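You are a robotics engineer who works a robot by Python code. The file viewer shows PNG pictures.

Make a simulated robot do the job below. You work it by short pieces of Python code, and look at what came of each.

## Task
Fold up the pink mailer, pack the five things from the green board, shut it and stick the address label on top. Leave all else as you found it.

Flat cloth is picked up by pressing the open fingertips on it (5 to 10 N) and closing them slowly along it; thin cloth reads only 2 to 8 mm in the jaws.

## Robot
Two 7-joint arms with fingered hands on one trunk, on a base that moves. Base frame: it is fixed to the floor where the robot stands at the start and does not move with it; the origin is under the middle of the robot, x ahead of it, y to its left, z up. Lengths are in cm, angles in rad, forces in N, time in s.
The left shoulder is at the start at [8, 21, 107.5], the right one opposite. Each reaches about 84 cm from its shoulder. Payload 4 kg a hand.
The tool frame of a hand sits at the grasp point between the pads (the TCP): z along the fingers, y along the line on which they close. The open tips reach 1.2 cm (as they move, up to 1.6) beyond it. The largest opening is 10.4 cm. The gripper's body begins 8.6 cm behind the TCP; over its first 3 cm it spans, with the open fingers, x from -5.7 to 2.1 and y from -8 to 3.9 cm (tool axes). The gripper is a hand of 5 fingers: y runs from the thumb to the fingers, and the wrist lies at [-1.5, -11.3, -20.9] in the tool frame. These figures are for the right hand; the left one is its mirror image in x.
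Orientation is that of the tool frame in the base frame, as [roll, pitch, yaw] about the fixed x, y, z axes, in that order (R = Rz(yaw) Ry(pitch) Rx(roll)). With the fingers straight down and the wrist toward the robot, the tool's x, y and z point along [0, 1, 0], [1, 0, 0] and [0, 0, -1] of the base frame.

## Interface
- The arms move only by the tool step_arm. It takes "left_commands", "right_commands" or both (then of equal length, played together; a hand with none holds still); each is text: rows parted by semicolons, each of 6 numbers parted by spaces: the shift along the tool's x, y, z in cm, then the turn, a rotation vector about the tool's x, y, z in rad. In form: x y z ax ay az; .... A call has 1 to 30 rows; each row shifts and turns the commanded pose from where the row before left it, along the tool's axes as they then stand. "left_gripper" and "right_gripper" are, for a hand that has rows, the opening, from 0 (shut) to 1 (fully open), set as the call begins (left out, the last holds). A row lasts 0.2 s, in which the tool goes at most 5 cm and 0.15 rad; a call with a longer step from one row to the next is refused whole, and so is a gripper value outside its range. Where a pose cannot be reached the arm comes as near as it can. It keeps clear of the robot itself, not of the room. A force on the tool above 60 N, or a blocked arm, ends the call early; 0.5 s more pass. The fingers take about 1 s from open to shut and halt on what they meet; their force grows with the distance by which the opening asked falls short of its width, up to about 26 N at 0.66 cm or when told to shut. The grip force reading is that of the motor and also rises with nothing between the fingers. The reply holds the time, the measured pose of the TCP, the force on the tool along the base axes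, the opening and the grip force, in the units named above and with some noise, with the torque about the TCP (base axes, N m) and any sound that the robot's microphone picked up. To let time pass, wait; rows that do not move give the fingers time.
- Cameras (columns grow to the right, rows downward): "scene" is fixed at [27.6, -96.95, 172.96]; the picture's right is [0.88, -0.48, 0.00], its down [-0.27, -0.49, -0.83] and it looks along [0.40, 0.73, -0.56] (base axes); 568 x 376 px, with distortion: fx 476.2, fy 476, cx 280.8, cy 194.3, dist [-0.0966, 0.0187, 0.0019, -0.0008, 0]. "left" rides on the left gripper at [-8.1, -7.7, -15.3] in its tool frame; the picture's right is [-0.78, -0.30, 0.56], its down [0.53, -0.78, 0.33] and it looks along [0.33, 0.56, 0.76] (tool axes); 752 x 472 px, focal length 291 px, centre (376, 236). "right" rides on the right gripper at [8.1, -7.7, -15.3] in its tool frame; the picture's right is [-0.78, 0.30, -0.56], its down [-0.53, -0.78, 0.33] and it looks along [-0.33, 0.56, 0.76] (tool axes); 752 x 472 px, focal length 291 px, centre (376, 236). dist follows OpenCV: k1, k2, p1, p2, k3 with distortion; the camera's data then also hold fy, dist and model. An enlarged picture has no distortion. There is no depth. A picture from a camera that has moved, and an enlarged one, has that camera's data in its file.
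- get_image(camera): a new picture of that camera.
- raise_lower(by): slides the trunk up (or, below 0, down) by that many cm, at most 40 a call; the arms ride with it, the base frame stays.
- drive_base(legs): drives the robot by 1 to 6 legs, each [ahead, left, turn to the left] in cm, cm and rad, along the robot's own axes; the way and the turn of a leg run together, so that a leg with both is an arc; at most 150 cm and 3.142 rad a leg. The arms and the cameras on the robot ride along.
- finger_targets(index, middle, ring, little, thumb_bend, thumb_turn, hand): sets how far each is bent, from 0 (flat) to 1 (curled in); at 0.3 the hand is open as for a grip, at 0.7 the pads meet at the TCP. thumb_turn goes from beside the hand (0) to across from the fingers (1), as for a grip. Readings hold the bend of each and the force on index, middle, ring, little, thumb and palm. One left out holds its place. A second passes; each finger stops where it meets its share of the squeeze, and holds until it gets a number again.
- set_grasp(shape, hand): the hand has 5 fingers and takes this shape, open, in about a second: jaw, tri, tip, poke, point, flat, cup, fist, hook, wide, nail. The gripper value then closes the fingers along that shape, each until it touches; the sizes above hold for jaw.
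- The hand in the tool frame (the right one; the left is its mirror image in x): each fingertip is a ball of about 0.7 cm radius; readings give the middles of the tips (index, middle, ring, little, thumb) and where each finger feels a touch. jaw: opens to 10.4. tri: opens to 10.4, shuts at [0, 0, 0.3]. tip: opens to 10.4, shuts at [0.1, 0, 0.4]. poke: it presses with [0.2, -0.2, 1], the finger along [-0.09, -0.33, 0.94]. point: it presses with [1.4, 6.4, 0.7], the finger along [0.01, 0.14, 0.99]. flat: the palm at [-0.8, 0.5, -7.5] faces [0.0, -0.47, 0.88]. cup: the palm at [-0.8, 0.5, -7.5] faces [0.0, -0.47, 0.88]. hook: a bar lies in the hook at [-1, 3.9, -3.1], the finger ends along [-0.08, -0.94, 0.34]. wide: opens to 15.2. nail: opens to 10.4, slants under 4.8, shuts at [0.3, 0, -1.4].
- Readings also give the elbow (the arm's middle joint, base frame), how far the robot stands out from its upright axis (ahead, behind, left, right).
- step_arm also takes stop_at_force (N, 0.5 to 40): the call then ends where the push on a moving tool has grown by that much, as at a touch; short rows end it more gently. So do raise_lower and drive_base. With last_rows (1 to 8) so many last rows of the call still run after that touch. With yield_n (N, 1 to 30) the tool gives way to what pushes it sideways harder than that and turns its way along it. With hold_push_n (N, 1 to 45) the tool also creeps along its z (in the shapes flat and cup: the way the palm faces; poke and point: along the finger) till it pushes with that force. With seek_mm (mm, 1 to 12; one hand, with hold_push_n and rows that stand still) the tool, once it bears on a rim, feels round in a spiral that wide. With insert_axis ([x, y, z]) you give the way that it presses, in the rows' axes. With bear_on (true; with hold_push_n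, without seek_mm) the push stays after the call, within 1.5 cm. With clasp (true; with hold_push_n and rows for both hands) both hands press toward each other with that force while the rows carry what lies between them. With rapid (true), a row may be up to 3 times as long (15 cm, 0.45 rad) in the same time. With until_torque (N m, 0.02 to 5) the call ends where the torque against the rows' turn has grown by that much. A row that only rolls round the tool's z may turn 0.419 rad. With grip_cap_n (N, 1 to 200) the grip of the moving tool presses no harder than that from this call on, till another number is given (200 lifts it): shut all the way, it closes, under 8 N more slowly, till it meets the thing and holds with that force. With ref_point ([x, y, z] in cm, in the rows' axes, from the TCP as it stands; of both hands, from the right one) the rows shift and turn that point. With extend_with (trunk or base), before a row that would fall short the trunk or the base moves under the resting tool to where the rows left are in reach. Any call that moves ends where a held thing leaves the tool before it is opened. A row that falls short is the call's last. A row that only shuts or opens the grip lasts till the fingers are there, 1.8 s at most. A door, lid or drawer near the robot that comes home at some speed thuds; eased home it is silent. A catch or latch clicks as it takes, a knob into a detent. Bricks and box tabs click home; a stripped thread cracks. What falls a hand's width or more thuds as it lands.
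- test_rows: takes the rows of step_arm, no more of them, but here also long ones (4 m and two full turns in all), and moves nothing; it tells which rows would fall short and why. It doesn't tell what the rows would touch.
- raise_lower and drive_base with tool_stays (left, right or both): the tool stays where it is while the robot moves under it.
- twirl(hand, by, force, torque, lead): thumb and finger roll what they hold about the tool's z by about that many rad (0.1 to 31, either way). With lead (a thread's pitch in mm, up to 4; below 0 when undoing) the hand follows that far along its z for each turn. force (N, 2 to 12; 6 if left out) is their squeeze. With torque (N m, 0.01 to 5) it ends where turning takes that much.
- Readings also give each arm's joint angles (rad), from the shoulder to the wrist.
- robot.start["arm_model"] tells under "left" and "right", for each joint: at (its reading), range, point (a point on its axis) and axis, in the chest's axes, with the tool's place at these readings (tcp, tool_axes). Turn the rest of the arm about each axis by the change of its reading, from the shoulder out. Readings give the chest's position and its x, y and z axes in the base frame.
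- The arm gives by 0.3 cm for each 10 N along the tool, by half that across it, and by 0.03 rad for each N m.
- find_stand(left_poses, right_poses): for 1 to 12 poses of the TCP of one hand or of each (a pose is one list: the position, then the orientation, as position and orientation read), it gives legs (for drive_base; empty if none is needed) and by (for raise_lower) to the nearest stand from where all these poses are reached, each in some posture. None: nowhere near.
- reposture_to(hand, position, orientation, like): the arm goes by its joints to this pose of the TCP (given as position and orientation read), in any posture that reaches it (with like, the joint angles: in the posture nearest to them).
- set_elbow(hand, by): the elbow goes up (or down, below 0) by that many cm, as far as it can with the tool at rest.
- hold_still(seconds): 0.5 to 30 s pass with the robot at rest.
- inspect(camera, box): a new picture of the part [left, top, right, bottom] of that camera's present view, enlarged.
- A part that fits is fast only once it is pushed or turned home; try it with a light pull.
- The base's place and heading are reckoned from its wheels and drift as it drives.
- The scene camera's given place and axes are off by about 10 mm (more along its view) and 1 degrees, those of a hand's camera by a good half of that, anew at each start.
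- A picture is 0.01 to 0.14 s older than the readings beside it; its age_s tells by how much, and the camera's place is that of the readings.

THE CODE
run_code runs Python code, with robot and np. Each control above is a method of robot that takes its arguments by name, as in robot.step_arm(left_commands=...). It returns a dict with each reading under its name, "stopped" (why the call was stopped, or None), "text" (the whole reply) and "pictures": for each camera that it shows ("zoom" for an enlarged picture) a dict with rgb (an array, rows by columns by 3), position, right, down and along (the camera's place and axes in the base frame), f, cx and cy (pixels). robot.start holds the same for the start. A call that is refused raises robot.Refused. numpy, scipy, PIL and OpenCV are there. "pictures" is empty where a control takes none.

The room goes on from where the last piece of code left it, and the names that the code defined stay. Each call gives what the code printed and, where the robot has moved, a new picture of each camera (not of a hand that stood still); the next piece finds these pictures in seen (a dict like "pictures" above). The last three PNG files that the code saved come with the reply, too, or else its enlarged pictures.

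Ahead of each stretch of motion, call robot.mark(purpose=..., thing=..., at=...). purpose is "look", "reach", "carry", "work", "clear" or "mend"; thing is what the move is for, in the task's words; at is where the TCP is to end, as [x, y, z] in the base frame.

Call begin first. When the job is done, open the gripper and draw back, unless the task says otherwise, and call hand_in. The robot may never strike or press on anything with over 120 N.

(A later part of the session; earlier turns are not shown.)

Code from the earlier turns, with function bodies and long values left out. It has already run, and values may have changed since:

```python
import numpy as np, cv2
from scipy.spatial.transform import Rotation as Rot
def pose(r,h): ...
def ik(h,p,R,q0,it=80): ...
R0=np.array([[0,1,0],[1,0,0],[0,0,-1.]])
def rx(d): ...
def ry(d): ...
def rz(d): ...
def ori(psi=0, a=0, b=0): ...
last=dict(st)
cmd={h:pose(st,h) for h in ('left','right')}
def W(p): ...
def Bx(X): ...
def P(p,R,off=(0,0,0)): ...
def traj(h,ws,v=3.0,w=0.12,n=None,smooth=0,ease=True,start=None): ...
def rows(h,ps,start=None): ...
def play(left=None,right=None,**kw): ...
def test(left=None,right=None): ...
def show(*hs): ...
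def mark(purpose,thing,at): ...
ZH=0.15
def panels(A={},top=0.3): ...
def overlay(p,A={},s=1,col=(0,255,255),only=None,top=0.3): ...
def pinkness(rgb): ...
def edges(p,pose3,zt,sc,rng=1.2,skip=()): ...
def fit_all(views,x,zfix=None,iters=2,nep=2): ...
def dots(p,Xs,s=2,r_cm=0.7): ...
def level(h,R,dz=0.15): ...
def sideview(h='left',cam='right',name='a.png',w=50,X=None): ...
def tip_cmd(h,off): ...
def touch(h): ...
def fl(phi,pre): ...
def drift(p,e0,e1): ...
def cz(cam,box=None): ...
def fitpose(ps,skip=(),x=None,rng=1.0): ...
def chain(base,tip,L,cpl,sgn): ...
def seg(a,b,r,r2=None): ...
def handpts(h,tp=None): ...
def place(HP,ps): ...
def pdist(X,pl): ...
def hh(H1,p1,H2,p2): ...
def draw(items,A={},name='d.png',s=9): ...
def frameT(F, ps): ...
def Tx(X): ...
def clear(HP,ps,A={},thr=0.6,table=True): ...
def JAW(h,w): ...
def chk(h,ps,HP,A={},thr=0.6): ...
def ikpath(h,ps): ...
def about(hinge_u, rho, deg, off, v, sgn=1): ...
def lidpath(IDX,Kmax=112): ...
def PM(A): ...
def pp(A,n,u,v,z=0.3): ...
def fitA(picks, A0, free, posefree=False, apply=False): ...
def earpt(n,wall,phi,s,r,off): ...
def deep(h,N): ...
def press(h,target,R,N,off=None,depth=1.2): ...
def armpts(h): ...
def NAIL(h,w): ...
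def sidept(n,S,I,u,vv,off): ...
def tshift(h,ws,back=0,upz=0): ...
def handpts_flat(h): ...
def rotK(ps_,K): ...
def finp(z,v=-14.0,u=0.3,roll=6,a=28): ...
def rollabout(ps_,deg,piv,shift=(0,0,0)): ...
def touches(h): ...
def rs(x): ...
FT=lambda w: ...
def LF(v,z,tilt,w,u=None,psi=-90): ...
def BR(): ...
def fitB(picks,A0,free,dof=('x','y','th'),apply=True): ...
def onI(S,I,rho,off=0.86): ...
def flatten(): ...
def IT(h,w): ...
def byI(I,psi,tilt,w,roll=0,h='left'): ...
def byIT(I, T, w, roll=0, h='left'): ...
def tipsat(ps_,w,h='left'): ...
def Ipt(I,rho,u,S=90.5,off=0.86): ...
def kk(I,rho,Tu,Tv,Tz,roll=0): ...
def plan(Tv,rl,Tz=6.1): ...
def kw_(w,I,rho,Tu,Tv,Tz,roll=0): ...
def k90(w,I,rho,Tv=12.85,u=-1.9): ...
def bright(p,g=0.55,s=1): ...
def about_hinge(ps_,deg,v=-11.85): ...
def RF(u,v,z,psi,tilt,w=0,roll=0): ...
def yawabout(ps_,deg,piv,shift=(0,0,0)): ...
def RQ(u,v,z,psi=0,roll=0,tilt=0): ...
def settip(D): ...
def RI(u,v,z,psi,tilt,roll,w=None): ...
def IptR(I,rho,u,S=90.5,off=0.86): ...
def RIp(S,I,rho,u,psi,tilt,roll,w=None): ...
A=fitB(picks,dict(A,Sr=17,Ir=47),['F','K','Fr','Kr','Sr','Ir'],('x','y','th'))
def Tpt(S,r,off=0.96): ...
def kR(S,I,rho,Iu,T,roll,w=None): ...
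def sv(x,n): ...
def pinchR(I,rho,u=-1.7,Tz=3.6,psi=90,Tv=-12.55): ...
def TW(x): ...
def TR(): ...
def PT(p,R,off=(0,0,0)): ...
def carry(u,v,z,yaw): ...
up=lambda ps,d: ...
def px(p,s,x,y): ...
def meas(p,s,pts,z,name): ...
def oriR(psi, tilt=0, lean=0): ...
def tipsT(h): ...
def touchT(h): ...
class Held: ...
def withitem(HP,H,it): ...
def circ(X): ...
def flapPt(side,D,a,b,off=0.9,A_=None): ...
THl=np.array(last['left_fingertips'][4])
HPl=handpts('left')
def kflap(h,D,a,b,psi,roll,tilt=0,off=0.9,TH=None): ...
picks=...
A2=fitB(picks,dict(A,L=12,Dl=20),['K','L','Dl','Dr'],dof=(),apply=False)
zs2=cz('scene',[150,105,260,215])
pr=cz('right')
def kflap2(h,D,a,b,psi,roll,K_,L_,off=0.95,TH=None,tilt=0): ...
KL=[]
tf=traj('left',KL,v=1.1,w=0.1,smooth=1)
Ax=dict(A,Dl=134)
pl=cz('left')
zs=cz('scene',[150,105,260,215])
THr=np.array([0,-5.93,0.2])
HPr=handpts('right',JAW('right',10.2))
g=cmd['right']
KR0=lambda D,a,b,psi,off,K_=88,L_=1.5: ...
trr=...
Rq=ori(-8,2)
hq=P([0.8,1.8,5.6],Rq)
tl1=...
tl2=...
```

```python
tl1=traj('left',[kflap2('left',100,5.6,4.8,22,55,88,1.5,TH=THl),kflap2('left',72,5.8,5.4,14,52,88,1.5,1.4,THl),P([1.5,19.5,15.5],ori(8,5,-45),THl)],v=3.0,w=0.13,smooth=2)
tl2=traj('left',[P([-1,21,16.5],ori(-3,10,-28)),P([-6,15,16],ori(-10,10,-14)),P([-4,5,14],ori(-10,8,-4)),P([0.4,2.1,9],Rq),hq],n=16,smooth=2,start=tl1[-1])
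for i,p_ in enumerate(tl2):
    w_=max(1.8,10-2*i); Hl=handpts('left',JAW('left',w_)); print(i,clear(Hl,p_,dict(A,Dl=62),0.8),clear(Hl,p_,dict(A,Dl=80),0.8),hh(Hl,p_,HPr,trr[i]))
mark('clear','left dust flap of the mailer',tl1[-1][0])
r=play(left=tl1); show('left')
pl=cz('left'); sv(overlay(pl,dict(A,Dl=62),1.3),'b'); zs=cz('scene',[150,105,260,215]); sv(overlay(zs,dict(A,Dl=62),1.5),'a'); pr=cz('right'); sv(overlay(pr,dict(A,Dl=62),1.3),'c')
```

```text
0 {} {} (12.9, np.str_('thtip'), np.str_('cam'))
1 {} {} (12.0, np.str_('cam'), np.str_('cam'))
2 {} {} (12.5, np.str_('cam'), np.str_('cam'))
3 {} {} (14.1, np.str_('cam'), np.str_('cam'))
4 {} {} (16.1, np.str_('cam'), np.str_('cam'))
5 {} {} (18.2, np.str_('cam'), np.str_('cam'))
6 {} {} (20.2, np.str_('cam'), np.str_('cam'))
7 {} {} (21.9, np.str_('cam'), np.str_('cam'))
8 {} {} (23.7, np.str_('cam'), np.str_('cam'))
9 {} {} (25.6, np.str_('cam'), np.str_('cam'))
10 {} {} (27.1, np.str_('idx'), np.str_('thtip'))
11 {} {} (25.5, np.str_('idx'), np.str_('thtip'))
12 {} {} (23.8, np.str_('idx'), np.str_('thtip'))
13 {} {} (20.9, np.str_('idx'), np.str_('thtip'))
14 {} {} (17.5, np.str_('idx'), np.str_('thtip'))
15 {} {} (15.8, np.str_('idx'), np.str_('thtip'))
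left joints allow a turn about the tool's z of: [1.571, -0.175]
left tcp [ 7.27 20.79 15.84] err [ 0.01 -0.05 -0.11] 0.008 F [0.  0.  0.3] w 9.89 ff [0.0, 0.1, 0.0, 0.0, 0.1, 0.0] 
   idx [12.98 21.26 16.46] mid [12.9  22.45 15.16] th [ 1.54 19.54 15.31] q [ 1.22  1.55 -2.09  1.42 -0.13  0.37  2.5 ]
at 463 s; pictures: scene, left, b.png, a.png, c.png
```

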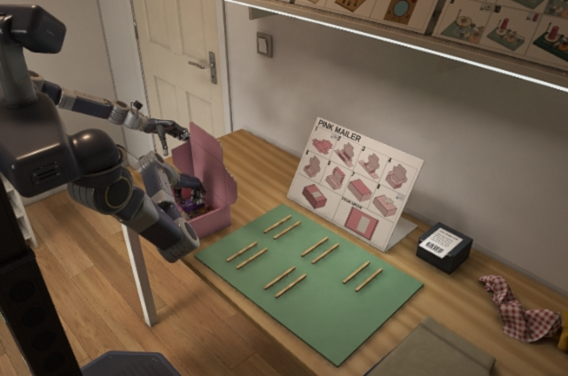

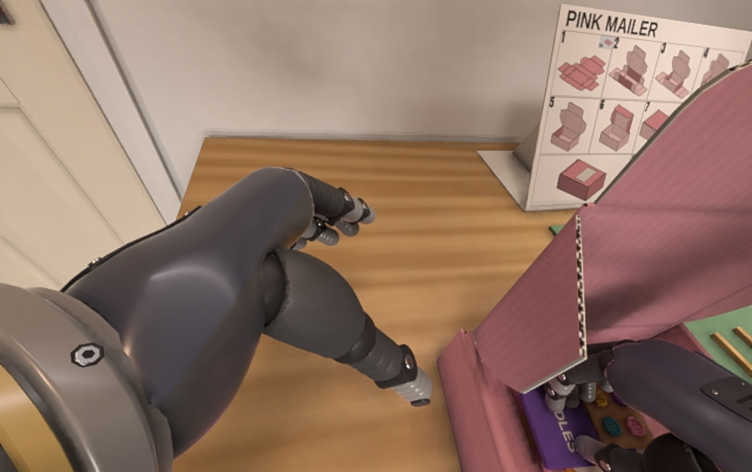

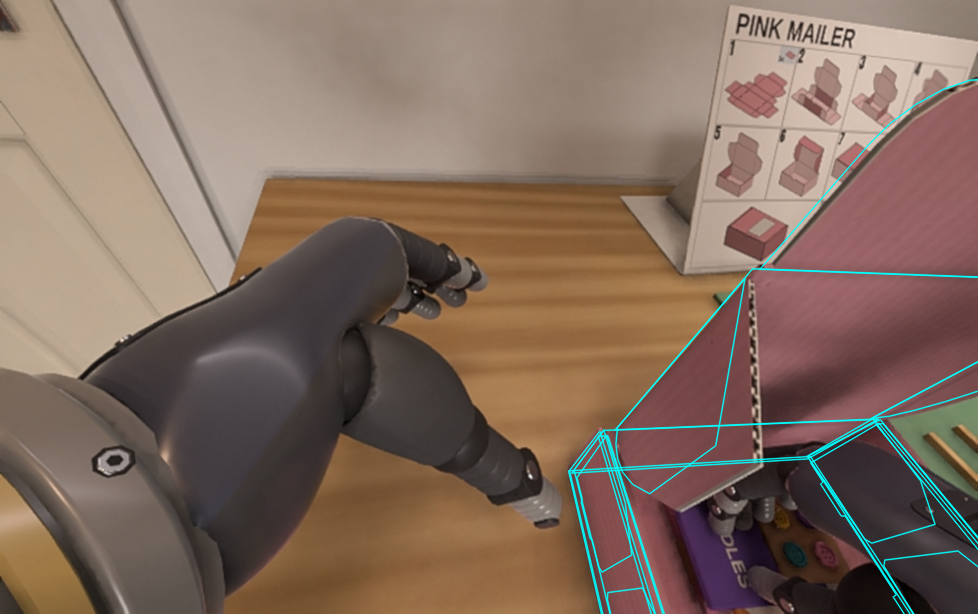

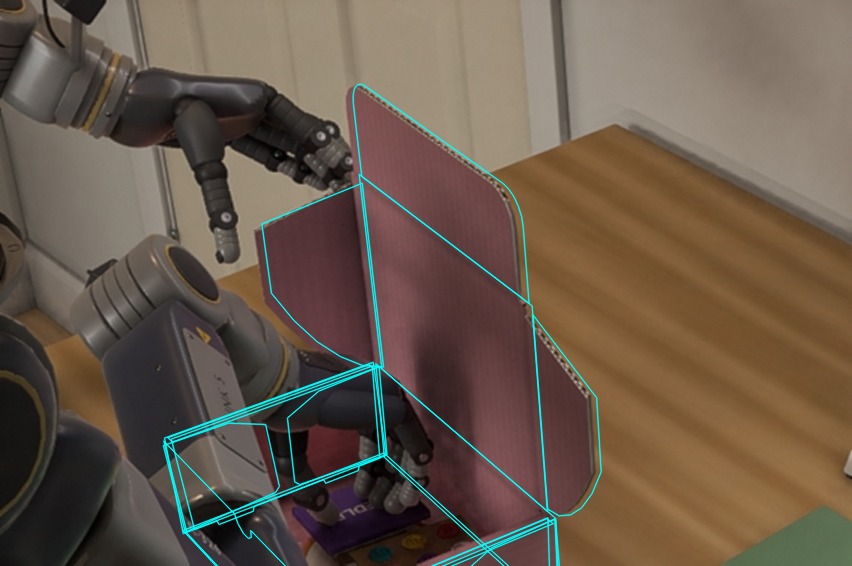

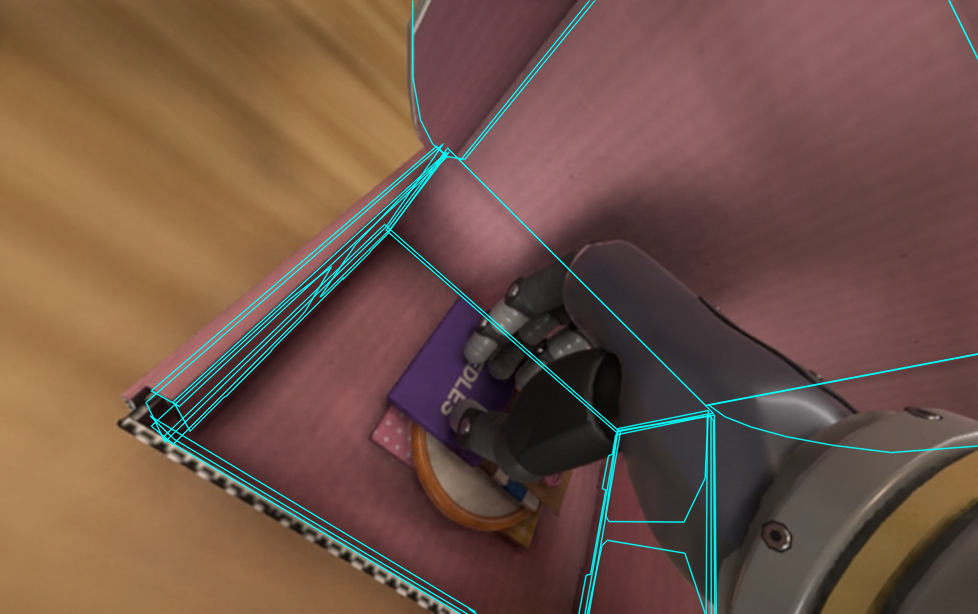

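```python
picks=[(zs,1.5,'Dl',27.11,17.44,256,230),(zs,1.5,'L',30.16,-10.7,523,302),(zs,1.5,'Dr',27.11,-17.44,590,400),(pl,1.3,'Dl',29.55,10.7,752,280),(pl,1.3,'Dl',27.11,17.44,760,465),(pl,1.3,'Dl',21.92,17.46,680,510),(pl,1.3,'K',15.3,11.55,603,430)]
A.update(fitB(picks,dict(A,Dl=68),['K','L','Dl','Dr'],dof=(),apply=False))
mark('reach','right dust flap of the mailer',trr[-1][0])
r=play(left=tl2[:4],right=trr[:4],left_gripper=1.8/10.4,grip_cap_n=200)
if not r['stopped']: r=play(left=tl2[4:],right=trr[4:],right_gripper=10.2/15.2)
show(); print(last['right_fingertips'])
pl=cz('left'); sv(overlay(pl,A,1.3),'b'); pr=cz('right'); sv(overlay(pr,A,1.3),'c')
```

```text
{'K': 90.3, 'L': -0.4, 'Dl': 73.4, 'Dr': 1.7} {} res [0.3  0.4  0.03 0.28 0.17 0.06 0.16]
left joints allow a turn about the tool's z of: [5.934, 0.0]|right joints allow a turn about the tool's z of: [0.524, -4.189]
left hand out of reach, approached as far as the arm can: row 2 (row 2: the arm would meet the robot's body; short by 1.1 cm and 0.035 rad)|left joints allow a turn about the tool's z of: [5.934, 0.0]|right joints allow a turn about the tool's z of: [0.698, -4.189]
left tcp [-3.5  17.73 15.99] err [0. 0. 0.] 0.000 F [ 0.48 -0.16 -0.5 ] w 1.71 ff [0.1, 0.1, 0.0, 0.1, 0.0, 0.0] 
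   idx [-1.97 16.92 16.12] mid [-1.82 18.5  15.48] th [-5.13 17.67 15.48] q [ 1.39  1.81 -2.21  1.94 -0.3   0.05  2.3 ]
right tcp [ -1.05 -12.28  14.23] err [0. 0. 0.] 0.000 F [ 0.21  0.07 -0.9 ] w 10.46 ff [0.0, 0.0, 0.0, 0.0, 0.0, 0.0] 
   idx [  4.51 -10.94  14.48] mid [  4.9  -12.75  14.21] th [ -6.91 -12.85  13.58] q [ 0.3   0.28 -0.93  2.06 -0.13 -1.57  0.69]
[[0.71, 5.68, 0.33], [-1.15, 5.85, 0.38], [-2.76, 5.75, 0.0], [-4.24, 5.37, -1.67], [0.03, -5.92, 0.15]]
at 466 s; pictures: scene, right, left, b.png, c.png
```

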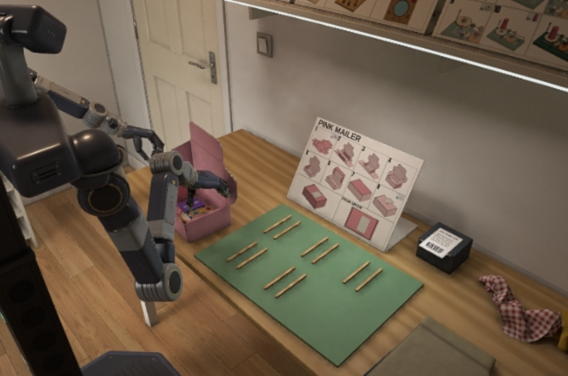

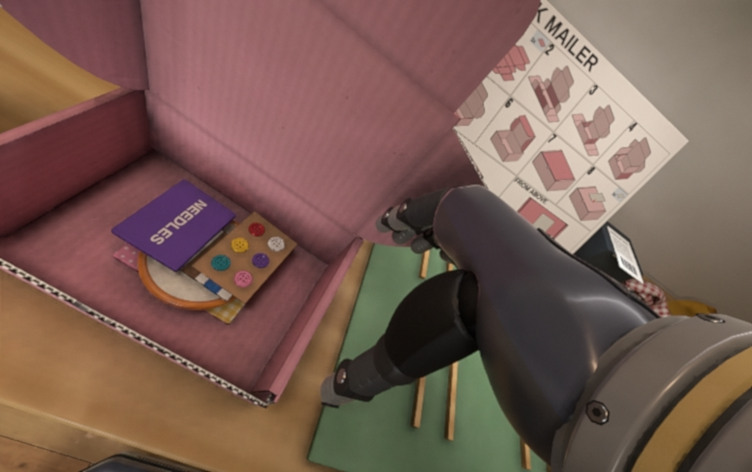

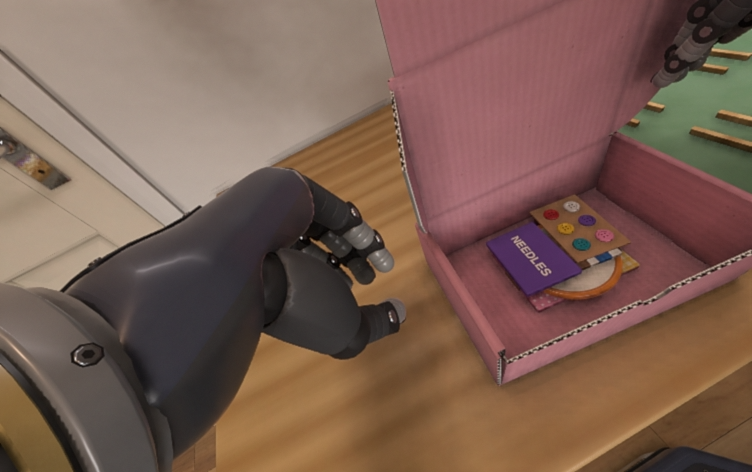

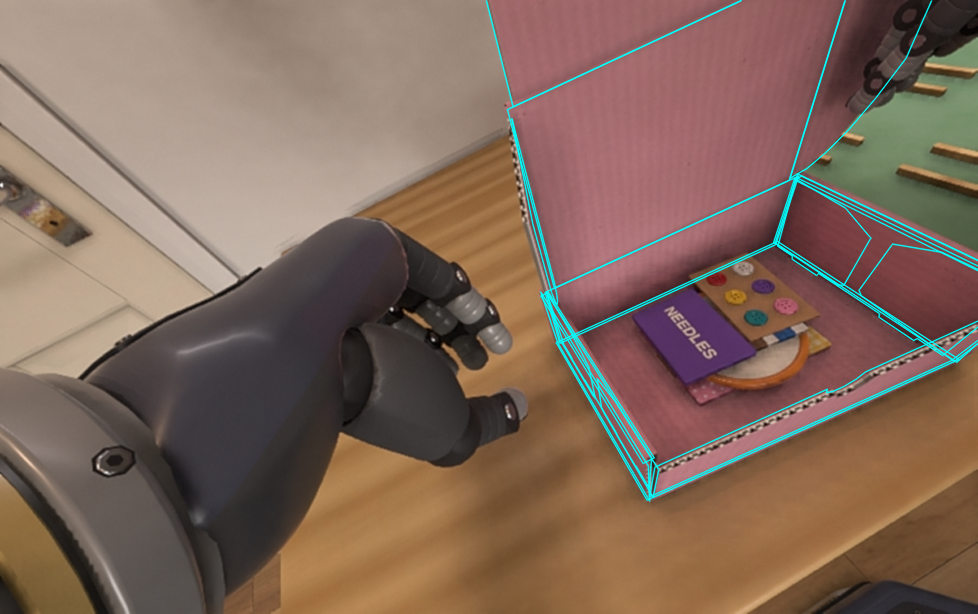

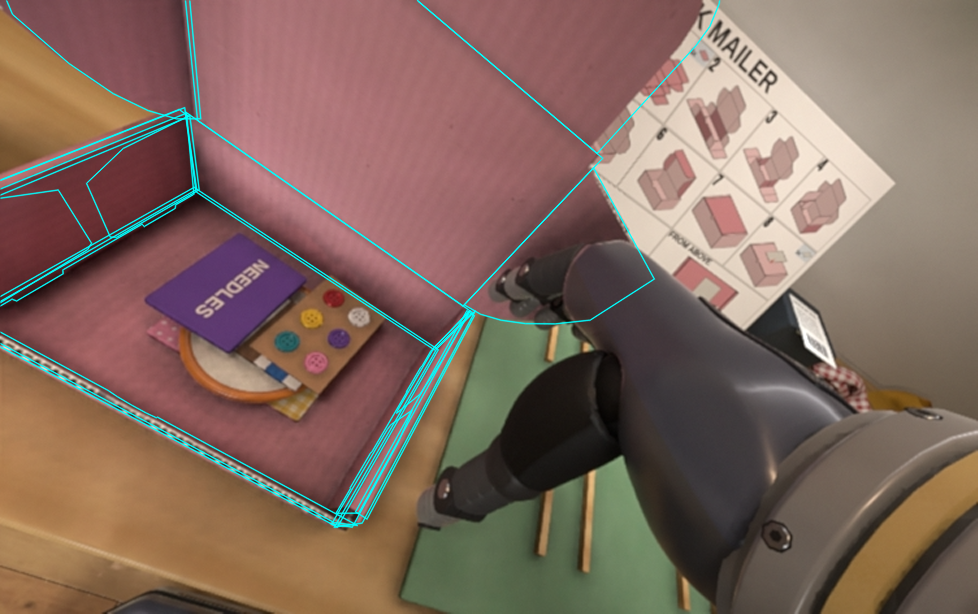

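```python
print(last['left_elbow'],last['right_elbow'],last['chest position'])
for j in robot.start['arm_model']['left']['joints'] if 'joints' in robot.start['arm_model']['left'] else []: print(j)
if 'joints' not in robot.start['arm_model']['left']: print(robot.start['arm_model']['left'])
cmd['left']=pose(last,'left'); cmd['right']=pose(last,'right')
for nm,ws in (('a',[P([-4.5,11,15],ori(-20,10,-20)),P([-3,4,13],ori(-30,8,-6)),P([0.4,2.1,9],ori(-35,2)),P([0.8,1.8,5.6],ori(-35,2))]),
              ('b',[P([-4.5,11,15],ori(-8,18,-22)),P([-3,4,13],ori(-10,15,-12)),P([0.4,2.1,9],ori(-10,10,-4)),P([0.8,1.8,5.6],ori(-10,8))]),
              ('c',[P([-4.5,11,15],ori(-30,10,-16)),P([-3,4,13],ori(-50,8,-4)),P([0.2,2.1,9],ori(-60,2)),P([0.4,1.8,5.6],ori(-60,2))])):
    t_=traj('left',ws,n=12,smooth=2); print(nm,robot.test_rows(left_commands=rows('left',t_))['text'].split('\n')[0][:330]); ikpath('left',t_)
```

```text
[21.17, 60.7, 129.99] [41.07, -11.22, 92.54] [21.62, 10.02, 121.51]
{'at': [1.3172, 1.08821, -0.46775, 1.83818, 1.10444, -2.01289, -0.0576], 'range': [[-1.8675, 1.8675], [-1.15192, 2.16421], [-2.56563, 2.56563], [0.03491, 2.56563], [-2.86234, 2.86234], [-2.00713, 2.00713], [-3.00197, 3.00197]], 'point': [[7.79, 20.78, 7.06], [7.8, 20.79, 0.06], [9.81, 28.52, -4.09], [13.41, 45.97, -15.38], [17.12, 44.64, -6.4], [26.52, 45.64, 11.68], [30.75, 45.66, 6.1]], 'axis': [[-0.0019, -0.002, 1.0], [0.968, -0.2508, 0.0013], [-0.223, -0.8584, 0.462], [0.8123, -0.4257, -0.3987], [-0.4609, -0.0494, -0.8861], [0.0459, -0.9984, 0.0318], [-0.6039, -0.0023, 0.797]], 'slides': [False, False, False, False, False, False, False], 'tcp': [37.93, 44.21, -9.22], 'tool_axes': [[-0.0001, 1.0, 0.0029], [1.0, 0.0, 0.0027], [0.0027, 0.0029, -1.0]]}
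a left hand would fall short: row 4, 5, 6, 7, 8, 9, 10 (row 4: the arm would meet the robot's body; short by 0.6 cm and 0.017 rad; another posture of the arm reaches the last pose; with extend_with the robot looks for a place from which the rows are in reach)
left 0.3 0.3 0.3 0.3 0.3 0.4 0.5 0.6 0.7 0.8 0.8 0.8 [ 1.01  0.7  -1.57  1.75  0.75 -1.02 -0.06]
b every row is in reach
left 0.4 0.4 0.4 0.4 0.4 0.4 0.4 0.5 0.5 0.6 0.7 0.7 [ 1.11  0.58 -1.77  1.87  0.17 -1.03  0.58]
c every row is in reach
left 0.3 0.3 0.3 0.3 0.3 0.3 0.3 0.3 0.3 0.3 0.3 0.3 [ 0.65  1.62 -2.31  1.59 -0.74  0.23  2.17]
at 466 s; pictures: scene
```

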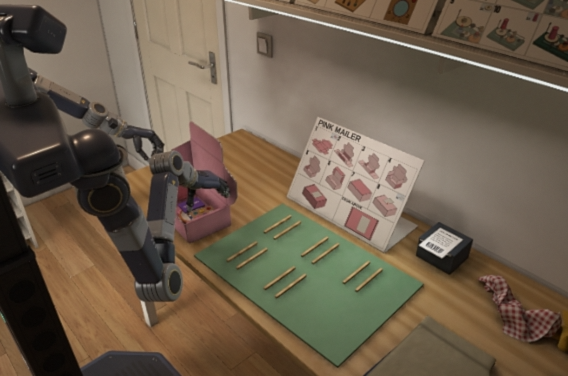

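```python
Rq=ori(-10,8)
tl2=traj('left',[P([-4.5,11,15],ori(-8,18,-22)),P([-3,4,13],ori(-10,15,-12)),P([0.8,2.1,9],ori(-10,10,-4)),P([1.4,1.9,5.6],Rq)],n=12,smooth=2)
KR0=lambda D,a,b,psi,off,K_=90.3,L_=0:kflap2('right',D,a,b,psi,55,K_,L_,off,THr)
trr=traj('right',[P([-1,-19,15],ori(8,5,14)),P([2,-25,15],ori(3,0,38),THr),KR0(0,6.3,12,0,1.8),KR0(0,6.3,9,0,2.4),KR0(0,6.3,5.4,0,1.9)],n=12,smooth=2)
Hl=handpts('left')
for i in range(12):
    c1=clear(Hl,tl2[i],A,0.8); c2=clear(HPr,trr[i],A,0.8); d=hh(Hl,tl2[i],HPr,trr[i])
    if c1 or c2 or d[0]<6: print(i,c1,c2,d)
print(robot.test_rows(left_commands=rows('left',tl2),right_commands=rows('right',trr))['text'][:500])
r=play(left=tl2,right=trr); show()
pl=cz('left'); sv(overlay(pl,A,1.3),'b'); pr=cz('right'); sv(overlay(pr,A,1.3),'c')
```

```text
4 {'Dl-ring': 0.8} {} (28.6, np.str_('cam'), np.str_('cam'))
every row is in reach
left fingertips at the last pose, as now bent (base frame): [[66.5, 29.9, 83.4], [66.5, 31.6, 83.4], [66.8, 33.3, 83.7], [66.9, 34.8, 85.1], [63.3, 30.7, 83.1]]
right fingertips at the last pose, as now bent (base frame): [[87.2, 15.9, 92.5], [87.4, 15.0, 91.0], [87.5, 13.7, 89.8], [87.3, 11.4, 89.6], [75.7, 14.0, 92.1]]
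left joints allow a turn about the tool's z of: [5.934, -2.094]|right joints allow a turn about the tool's z of: [2.443, -1.745]
left tcp [0.97 2.01 5.56] err [-0.43  0.11 -0.04] 0.003 F [-1.07  0.33  0.5 ] w 1.74 ff [0.1, 0.0, 0.0, 0.0, 0.0, 0.0] 
   idx [2.45 1.12 5.39] mid [2.7  2.81 5.34] th [-0.66  2.22  5.07] q [ 0.61  1.51 -2.31  1.87  0.18 -0.82  1.85]
right tcp [ 15.54 -15.99  14.36] err [0.14 0.27 0.14] 0.007 F [-0.46  0.36 -0.5 ] w 10.41 ff [0.0, 0.0, 0.0, 0.0, 0.0, 0.0] 
   idx [ 21.23 -15.33  14.72] mid [ 21.39 -16.36  13.17] th [  9.77 -15.7   14.32] q [ 0.51  0.45 -0.53  1.43  0.96 -0.98  0.36]
at 469 s; pictures: scene, right, left, b.png, c.png
```

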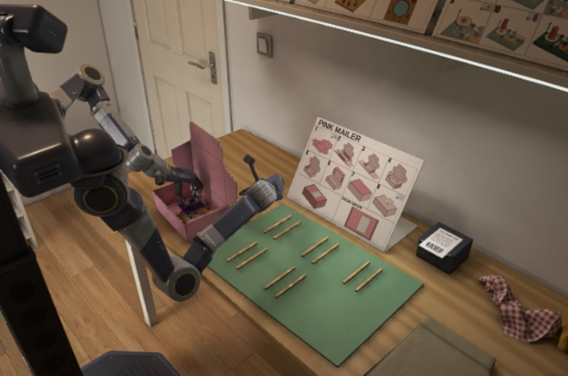

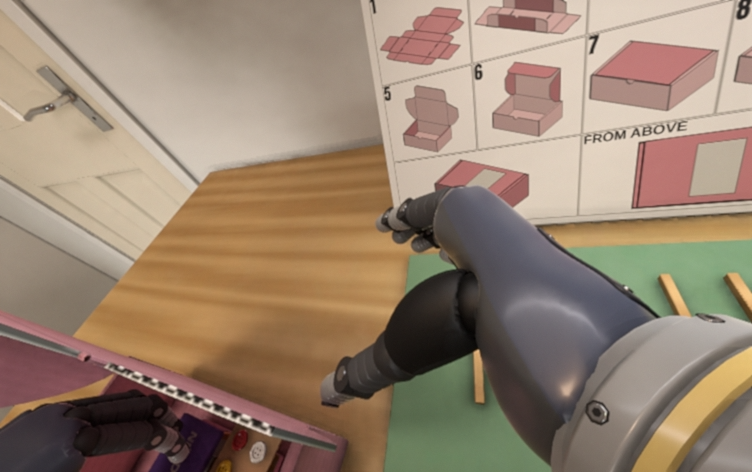

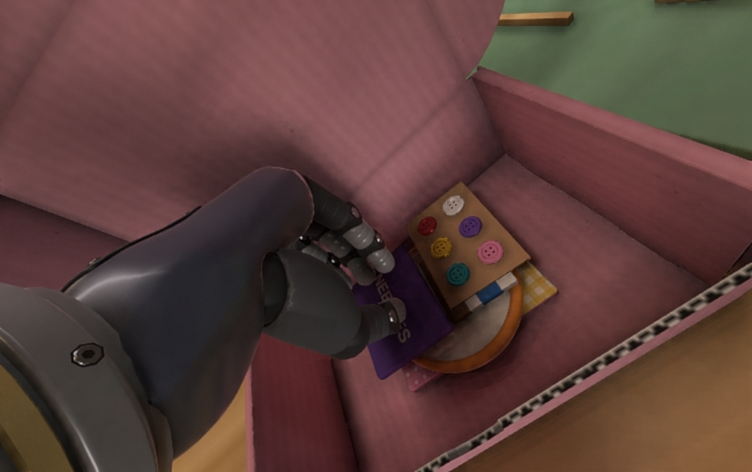

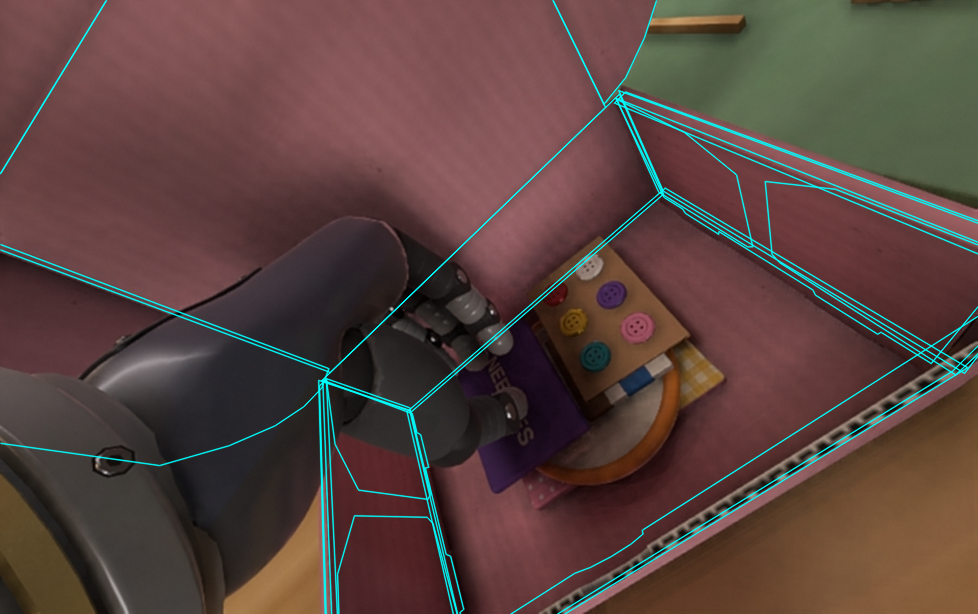

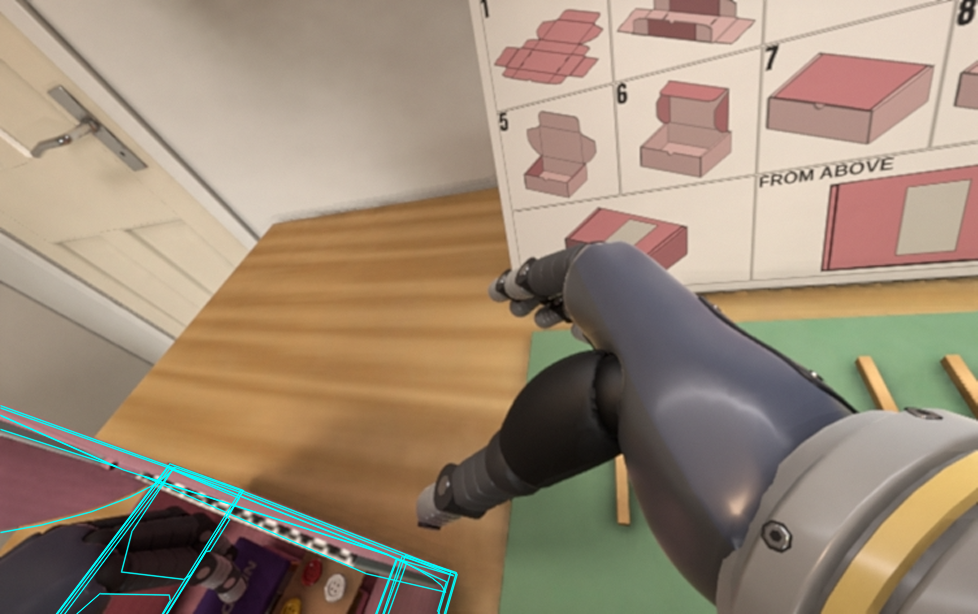

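```python
mark('work','pink mailer',W([1.4,1.9,4.6]))
r=press('left',[1.3,1.9,4.5],Rq,18)
KR=[]
for D,psi,K_,L_,b in ((0,0,90.5,0,5.3),(6,0,92.5,4,5.3),(22,2,92.5,6,5.3),(42,6,92.5,6,5.2),(62,10,92,4.5,5.0),(80,14,91,3,4.9),(98,19,90,1,4.8),(116,26,89,0,4.7),(135,33,88.5,0,4.6)):
    ps_=kflap2('right',D,6.3,b,psi,55,K_,L_,TH=THr); KR.append(ps_)
    print(D,np.round(Bx(ps_[0]+ps_[1]@THr),1),clear(HPr,ps_,dict(A,Dr=D,K=K_,L=L_),0.5),clear(handpts('left'),pose(last,'left'),dict(A,Dr=D,K=K_,L=L_),0.6),hh(handpts('left'),pose(last,'left'),HPr,ps_))
tf=traj('right',KR,v=1.1,w=0.1,smooth=1); print(len(tf))
mark('work','right dust flap of the mailer',tf[-1][0])
r=play(right=tf,stop_at_force=9); show(); print(touches('right'))
Ax=dict(A,Dr=135)
pr=cz('right'); sv(overlay(pr,Ax,1.3),'b'); zs=cz('scene',[150,105,260,215]); sv(overlay(zs,Ax,1.5),'a')
```

```text
STOP: stopped in row 5 (left hand): the force on the tool changed by as much as was asked; the commanded pose now lies on the row's line, as far along as the tool got
left joints allow a turn about the tool's z of: [5.934, -2.269]|stopped in row 5 (left hand): the force on the tool changed by as much as was asked; the commanded pose now lies on the row's line, as far along as the tool got
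left joints allow a turn about the tool's z of: [5.934, -2.269]
left tcp [1.07 1.77 4.71] err [0. 0. 0.] 0.000 F [-4.53  1.67 19.9 ] w 1.73 ff [0.0, 0.0, 0.1, 0.0, 19.8, 0.0] 
   idx [2.54 0.87 4.53] mid [2.8  2.56 4.48] th [-0.4   2.1   4.19] q [ 0.59  1.48 -2.31  1.83  0.17 -0.8   1.84]
0 [  8.5 -16.   14.1] {'Dr-thtip': 0.0} {} (15.5, np.str_('idx'), np.str_('thtip'))
6 [  7.  -16.1  14.1] {'Dr-thtip': 0.0} {} (15.1, np.str_('idx'), np.str_('thtip'))
22 [  5.3 -16.   13.9] {'Dr-thtip': -0.0} {} (14.6, np.str_('idx'), np.str_('thtip'))
42 [  3.6 -15.2  13.6] {'Dr-thtip': -0.0} {} (13.6, np.str_('idx'), np.str_('thtip'))
62 [  2.7 -13.9  13.6] {'Dr-thtip': -0.0} {} (12.3, np.str_('idx'), np.str_('thtip'))
80 [  2.4 -12.5  13.8] {'Dr-thtip': -0.1} {} (10.9, np.str_('palm'), np.str_('thtip'))
98 [  2.7 -11.   14. ] {'Dr-thtip': -0.1} {} (9.4, np.str_('palm'), np.str_('thtip'))
116 [ 3.3 -9.5 14.2] {'Dr-thtip': -0.1} {} (8.0, np.str_('idx'), np.str_('thtip'))
135 [ 4.1 -8.1 14.2] {'Dr-thtip': -0.1} {} (6.8, np.str_('idx'), np.str_('thtip'))
13
right joints allow a turn about the tool's z of: [2.094, -0.349]
left tcp [1.35 1.68 4.76] err [ 0.18 -0.06  0.85] 0.005 F [-0.35  1.25 17.  ] w 2.03 ff [0.1, 0.0, 0.1, 0.0, 17.1, 0.0] 
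   idx [2.83 0.79 4.58] mid [3.08 2.48 4.54] th [-0.34  1.99  4.29] q [ 0.59  1.48 -2.31  1.82  0.17 -0.8   1.84]
right tcp [  9.11 -11.04  14.51] err [0.13 0.45 0.2 ] 0.004 F [-1.56 -2.02 -1.5 ] w 12.1 ff [0.1, 0.0, 0.0, 0.1, 2.2, 0.1] 
   idx [ 14.24 -13.57  14.88] mid [ 13.81 -14.53  13.33] th [ 4.49 -7.86 14.55] q [ 0.25  0.08 -0.67  1.84 -0.3  -0.87  1.55]
[None, None, None, None, array([ 4.96, -7.35, 14.47])]
at 478 s; pictures: scene, right, left, b.png, a.png
```

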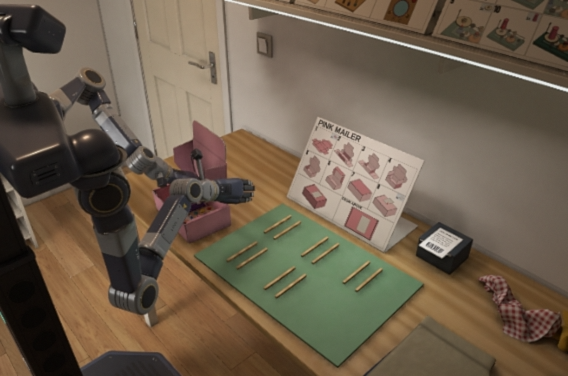

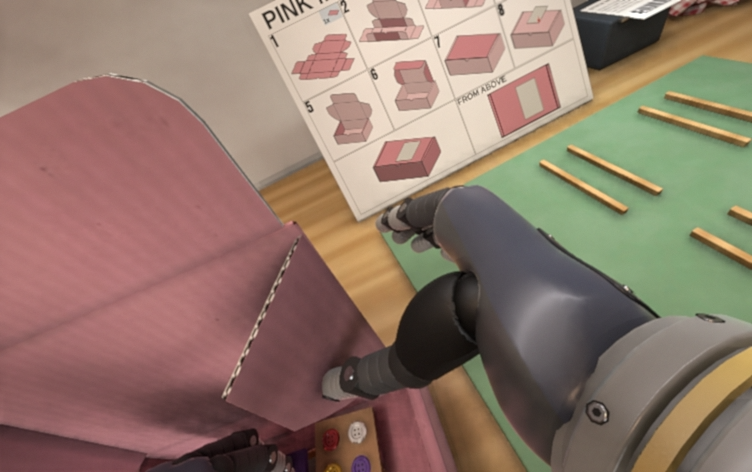

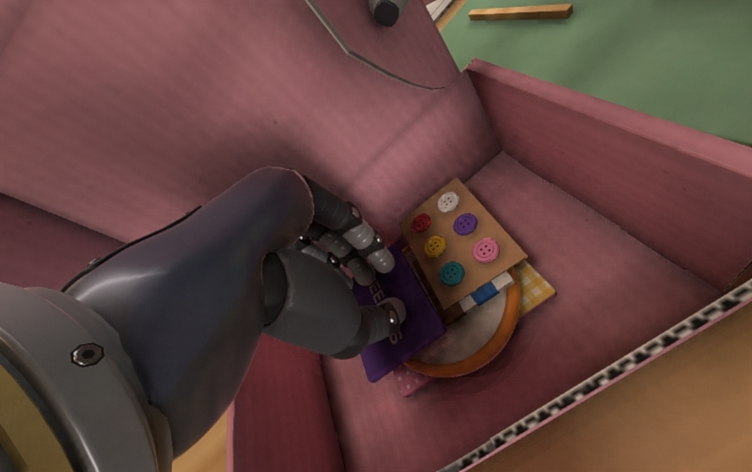

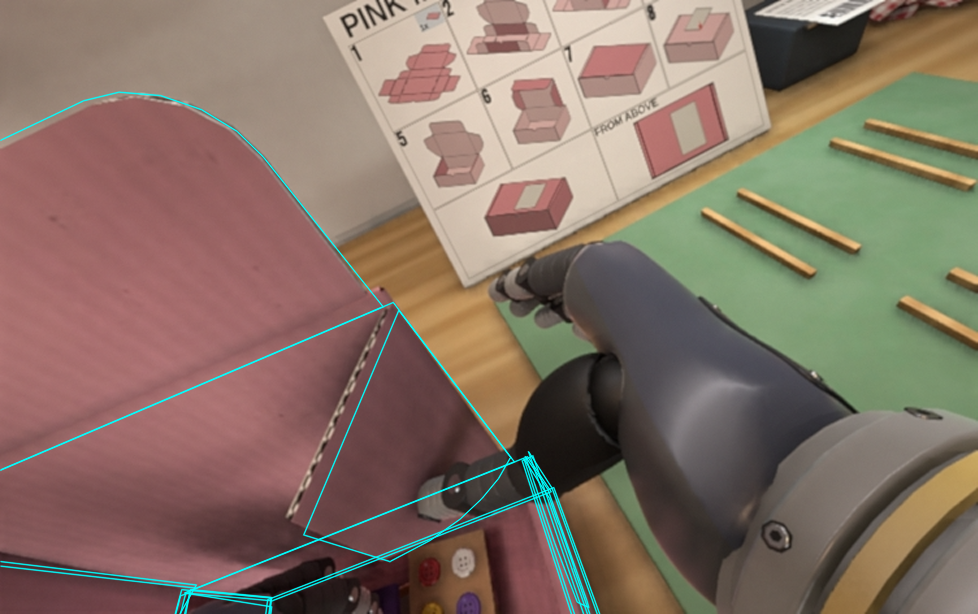

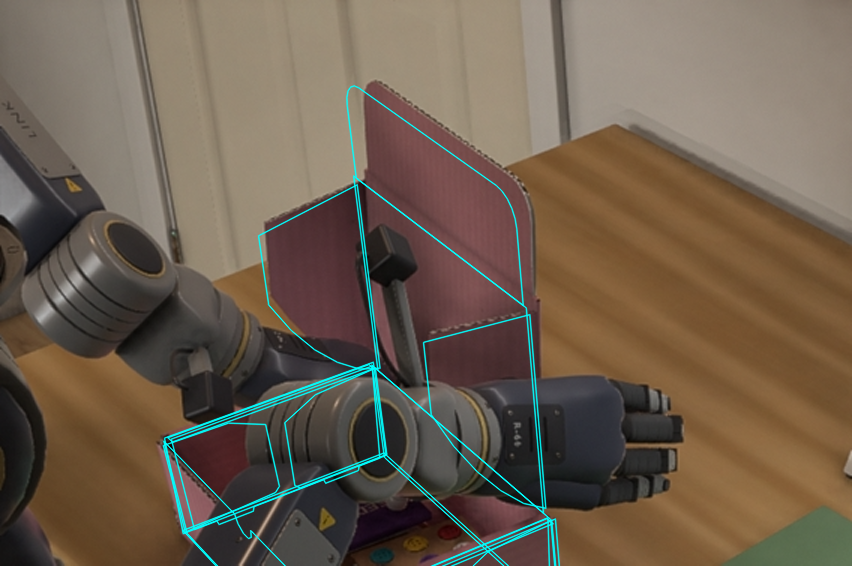

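```python
A.update(K=88.5,L=0,Dr=73,Dl=72,F=85)
Hl=handpts('left'); IL=np.array(last['left_fingertips'][0]); print(last['left_fingertips'],last['right_fingertips'])
def tuckPt(T,rho,v,off=0.95,K_=None,L_=None):
    return pp(dict(A,T=T,K=A['K'] if K_ is None else K_,L=A['L'] if L_ is None else L_),'T',30.16+rho,v,ZH-off)
def lidPt(a,v,off,K_=None,L_=None):
    return pp(dict(A,K=A['K'] if K_ is None else K_,L=A['L'] if L_ is None else L_),'L',15.3+a,v,ZH-off)
cands={'hand-25':P(lidPt(12.9,-4.5,-1.1),ori(-25,0,0)@Rot.from_rotvec([0,0,0]).as_matrix(),IL)}
def oriH(psi,pitch,roll):
    # hand points along heading psi, pitched down by pitch; roll 0: fingers on top, roll>0: fingers toward the left
    return rz(psi)@ry(pitch)@rx(-roll)@ry(-90)@R0
print(oriH(0,0,90))
for nm,R_ in (('shake',oriH(-25,15,80)),('shake45',oriH(-25,25,55)),('shake2',oriH(-30,30,70))):
    ps_=P(lidPt(12.9,-4.5,-1.05),R_,IL); cands[nm]=ps_
    print(nm,Bx(ps_[0]),[(T,clear(Hl,ps_,dict(A,T=T),0.5)) for T in (0,60,80,90)])
    g=pose(last,'left'); cmd['left']=g
    t_=traj('left',[up(g,3),P([0,-1,14],ori(-15,35,-15)),ps_],n=12,smooth=2); print(robot.test_rows(left_commands=rows('left',t_))['text'].split('\n')[0][:330])
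```

```text
[[-0.62, 1.57, 0.39], [1.09, 1.52, 0.43], [2.79, 1.76, 0.01], [4.35, 1.85, -1.27], [0.01, -1.77, 0.24]] [[0.71, 5.68, 0.33], [-1.15, 5.85, 0.38], [-2.85, 5.88, -0.03], [-4.32, 5.43, -1.77], [0.1, -5.6, 0.11]]
[[ 0.  0.  1.]
 [ 0.  1. -0.]
 [-1.  0. -0.]]
shake [ 5.98 -5.55 19.97] [(0, {'L-midtip': 0.4, 'L-idxtip': 0.2}), (60, {'L-midtip': 0.4, 'L-idxtip': 0.2}), (80, {'L-midtip': 0.4, 'L-idxtip': 0.2, 'T-idx': -0.4}), (90, {'L-midtip': 0.4, 'L-idxtip': 0.2, 'T-palm': 0.5, 'T-idx': -1.0, 'T-idxtip': 0.4, 'T-mid': 0.3})]
every row is in reach
shake45 [ 5.89 -4.94 19.61] [(0, {'L-midtip': 0.3, 'L-idxtip': 0.2, 'L-mid': 0.5}), (60, {'L-midtip': 0.3, 'L-idxtip': 0.2, 'L-mid': 0.5, 'T-idx': -0.3, 'T-idxtip': 0.5}), (80, {'L-midtip': 0.3, 'L-idxtip': 0.2, 'L-mid': 0.5, 'T-palm': 0.2, 'T-idx': -0.9, 'T-idxtip': 0.1, 'T-mid': -0.9}), (90, {'L-midtip': 0.3, 'L-idxtip': 0.2, 'L-mid': 0.5, 'T-ring': -0.4, 'T-idx': -0.8, 'T-idxtip': -0.2, 'T-palm': 0.2, 'T-mid': -1.0})]
every row is in reach
shake2 [ 5.73 -5.15 19.95] [(0, {'L-idx': 0.4, 'L-idxtip': 0.2}), (60, {'L-idx': 0.4, 'L-idxtip': 0.2, 'T-idx': -0.4}), (80, {'L-idx': 0.4, 'L-idxtip': 0.2, 'T-palm': 0.1, 'T-idx': -0.8, 'T-idxtip': 0.2, 'T-mid': -1.1}), (90, {'L-idx': 0.4, 'L-idxtip': 0.2, 'T-ring': -0.6, 'T-idx': -0.8, 'T-idxtip': -0.0, 'T-th': -0.2, 'T-palm': -0.0, 'T-mid': -1.0})]
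every row is in reach
at 479 s; pictures: scene, right
```

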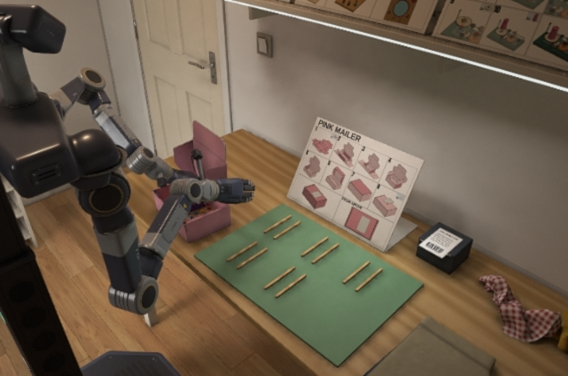

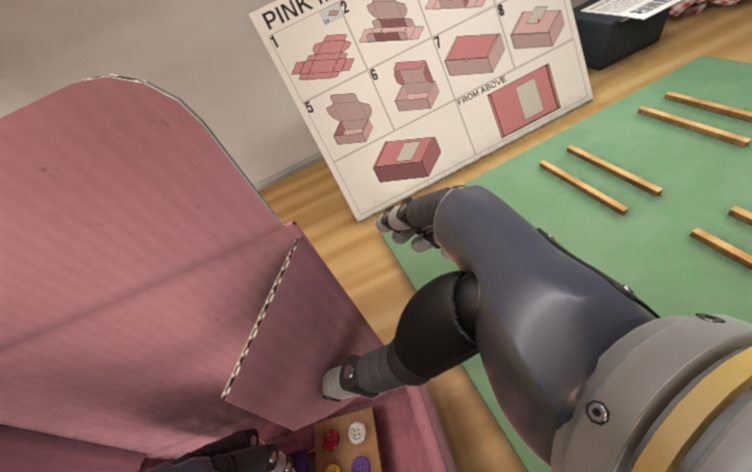

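```python
THr=np.array([0.05,-5.9,0.15])
cmd['left']=pose(last,'left'); cmd['right']=pose(last,'right'); g=cmd['left']
Rs=oriH(-25,12,84)
BS=P(lidPt(12.8,-4.8,-1.0),Rs,IL)
tR1=traj('right',[kflap2('right',102,6.3,4.9,22,55,89,0,TH=THr),kflap2('right',74,6.6,5.4,14,53,89,0,1.4,THr),P([4,-17,18],ori(-5,3,50),THr)],v=3.0,w=0.13,smooth=2)
def kt(T,rho,v=-5.5,off=0.95,psi=0,tilt=0,roll=45,K_=None,L_=None): return P(tuckPt(T,rho,v,off,K_,L_),ori(psi,tilt,roll),THr)
tR2=traj('right',[P([10,-15.5,24],ori(0,0,48),THr),kt(0,6.0,-10,3.0,0,-3),kt(0,6.0,-5.5,1.9,0,-4)],n=12,smooth=2,start=tR1[-1])
tL2=traj('left',[up(g,3),P([0,-1,14],ori(-15,35,-15)),P(lidPt(12,-4.2,-3.5),oriH(-25,16,76),IL),BS],n=12,smooth=2)
for i in range(12):
    c1=clear(Hl,tL2[i],A,0.7); c2=clear(HPr,tR2[i],A,0.7); d=hh(Hl,tL2[i],HPr,tR2[i])
    if c1 or c2 or d[0]<4: print(i,c1,c2,d)
KT=[]
for T_,rho,tl_,ro in ((0,5.9,-4,45),(12,5.6,-2,45),(30,5.3,0,45),(50,5.2,3,44),(68,5.2,5,42),(88,5.2,6,40),(106,5.2,8,36),(122,5.2,10,33),(137,5.2,12,30)):
    ps_=kt(T_,rho,tilt=tl_,roll=ro); KT.append(ps_); print(T_,np.round(Bx(ps_[0]+ps_[1]@THr),1),clear(HPr,ps_,dict(A,T=T_),0.6),hh(Hl,BS,HPr,ps_))
print(robot.test_rows(right_commands=rows('right',tR1+tR2+KT))['text'].split('\n')[0][:400])
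out=[P([0.5,-3.5,17],oriH(-25,20,75)),P([-4,3,16],oriH(-30,35,50)),P([-4,14,18],ori(-45,40,-15)),P([1,20,22],ori(-56,45))]
tL3=traj('left',out,n=12,smooth=2,start=BS); chk('left',tL3[2:],Hl,dict(A,T=100),0.7)
print(robot.test_rows(left_commands=rows('left',tL2+tL3))['text'].split('\n')[0][:400])
```

```text
11 {'L-midtip': 0.3, 'L-idxtip': 0.2} {} (6.9, np.str_('idxtip'), np.str_('thtip'))
0 [ 9.3 -5.5 28.5] {'T-thtip': -0.0} (6.4, np.str_('idxtip'), np.str_('thtip'))
12 [ 8.2 -5.5 28.3] {'T-thtip': -0.0} (5.9, np.str_('idx'), np.str_('thtip'))
30 [ 6.5 -5.5 27.8] {'T-thtip': -0.1} (5.2, np.str_('idx'), np.str_('thtip'))
50 [ 5.  -5.5 26.8] {'T-thtip': -0.1} (4.4, np.str_('idx'), np.str_('thtip'))
68 [ 3.8 -5.5 25.6] {'T-thtip': -0.1} (3.6, np.str_('th'), np.str_('thtip'))
88 [ 3.1 -5.5 23.9] {'T-thtip': -0.2} (1.8, np.str_('th'), np.str_('thtip'))
106 [ 3.  -5.5 22.3] {'T-thtip': -0.2} (0.4, np.str_('th'), np.str_('thtip'))
122 [ 3.3 -5.5 20.8] {'T-thtip': -0.2} (-0.3, np.str_('th'), np.str_('thtip'))
137 [ 3.9 -5.5 19.6] {'T-thtip': -0.2} (-0.5, np.str_('th'), np.str_('thtip'))
every row is in reach
left hand would fall short: row 17, 19, 20, 21, 22, 23, 24 (row 17: joint 3 at its end (1 is at the shoulder); short by 1.3 cm and 0.087 rad; another posture of the arm reaches the last pose; with extend_with the robot looks for a place from which the rows are in reach)
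at 479 s; pictures: scene
```

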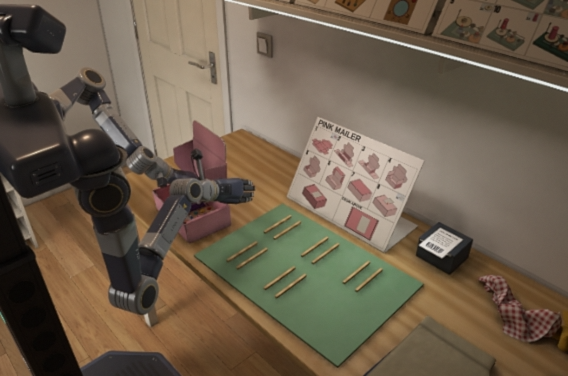

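```python
def tst(h,ps): return robot.test_rows(**{h+'_commands':rows(h,ps)})['text'].split('\n')[0][:260]
for nm,out in (('a',[P([0.5,-3.5,17],oriH(-28,20,80)),P([-2.5,3,16],oriH(-40,25,70)),P([-2.5,14,18],oriH(-55,30,55)),P([2,20,22],ori(-56,45))]),
               ('b',[P([0.5,-3.5,16],oriH(-25,25,75)),P([-3,3,15],oriH(-25,45,60)),P([-3,14,16],oriH(-35,50,40)),P([2,20,21],ori(-56,45))]),
               ('c',[P([0.5,-3.5,16],oriH(-35,15,80)),P([-3,3,16],oriH(-60,20,70)),P([-2.5,13,19],oriH(-75,25,50)),P([2,19,22],ori(-75,50))])):
    tL3=traj('left',out,n=12,smooth=2,start=BS); print(nm); chk('left',tL3[2:],Hl,dict(A,T=100),0.7); print(tst('left',tL2+tL3))
def ikfrom(h,ps,q):
    C=np.array(last['chest axes']).T; c=np.array(last['chest position']); o=[]
    for p,R in ps:
        q,e,mg,Pp=ik(h,C.T@(p-c),C.T@R,q,60); o.append('X' if e>0.3 else '%.1f'%mg)
    print(' '.join(o),q)
ikfrom('left',[g]*3+tL2,np.array([0.6,0.3,-0.9,1.7,0.1,-1.4,0.6])); ikfrom('left',[g]*3+tL2+tL3,np.array([0.6,0.3,-0.9,1.7,0.1,-1.4,0.6]))
```

```text
a
left hand would fall short: row 17, 18, 19, 20, 21, 22, 23, 24 (row 17: joint 1, 7 at its end (1 is at the shoulder); short by 2.6 cm and 0.105 rad; another posture of the arm reaches the last pose; with extend_with the robot looks for a place from which the r
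b
every row is in reach
c
3 {'Dl-littip': 0.5, 'Dl-ring': 0.0, 'Dl-ringtip': 0.2}
left hand would fall short: row 16, 17, 18, 19, 20, 21, 22, 23, 24 (row 16: joint 1, 3, 7 at its end (1 is at the shoulder); short by 2.8 cm and 0.209 rad; another posture of the arm reaches the last pose; with extend_with the robot looks for a place from whic
0.7 0.7 0.7 0.7 0.6 0.5 0.5 0.5 0.6 0.6 0.6 0.6 0.4 0.4 0.3 [ 1.19 -0.83 -1.19  1.79  0.5   0.06  0.11]
0.7 0.7 0.7 0.7 0.6 0.5 0.5 0.5 0.6 0.6 0.6 0.6 0.4 0.4 0.3 0.4 0.6 0.6 0.4 0.3 0.4 0.4 0.2 0.1 X X X [-1.87 -1.14  1.7   0.91 -0.48  1.61  1.4 ]
at 479 s; pictures: scene
```

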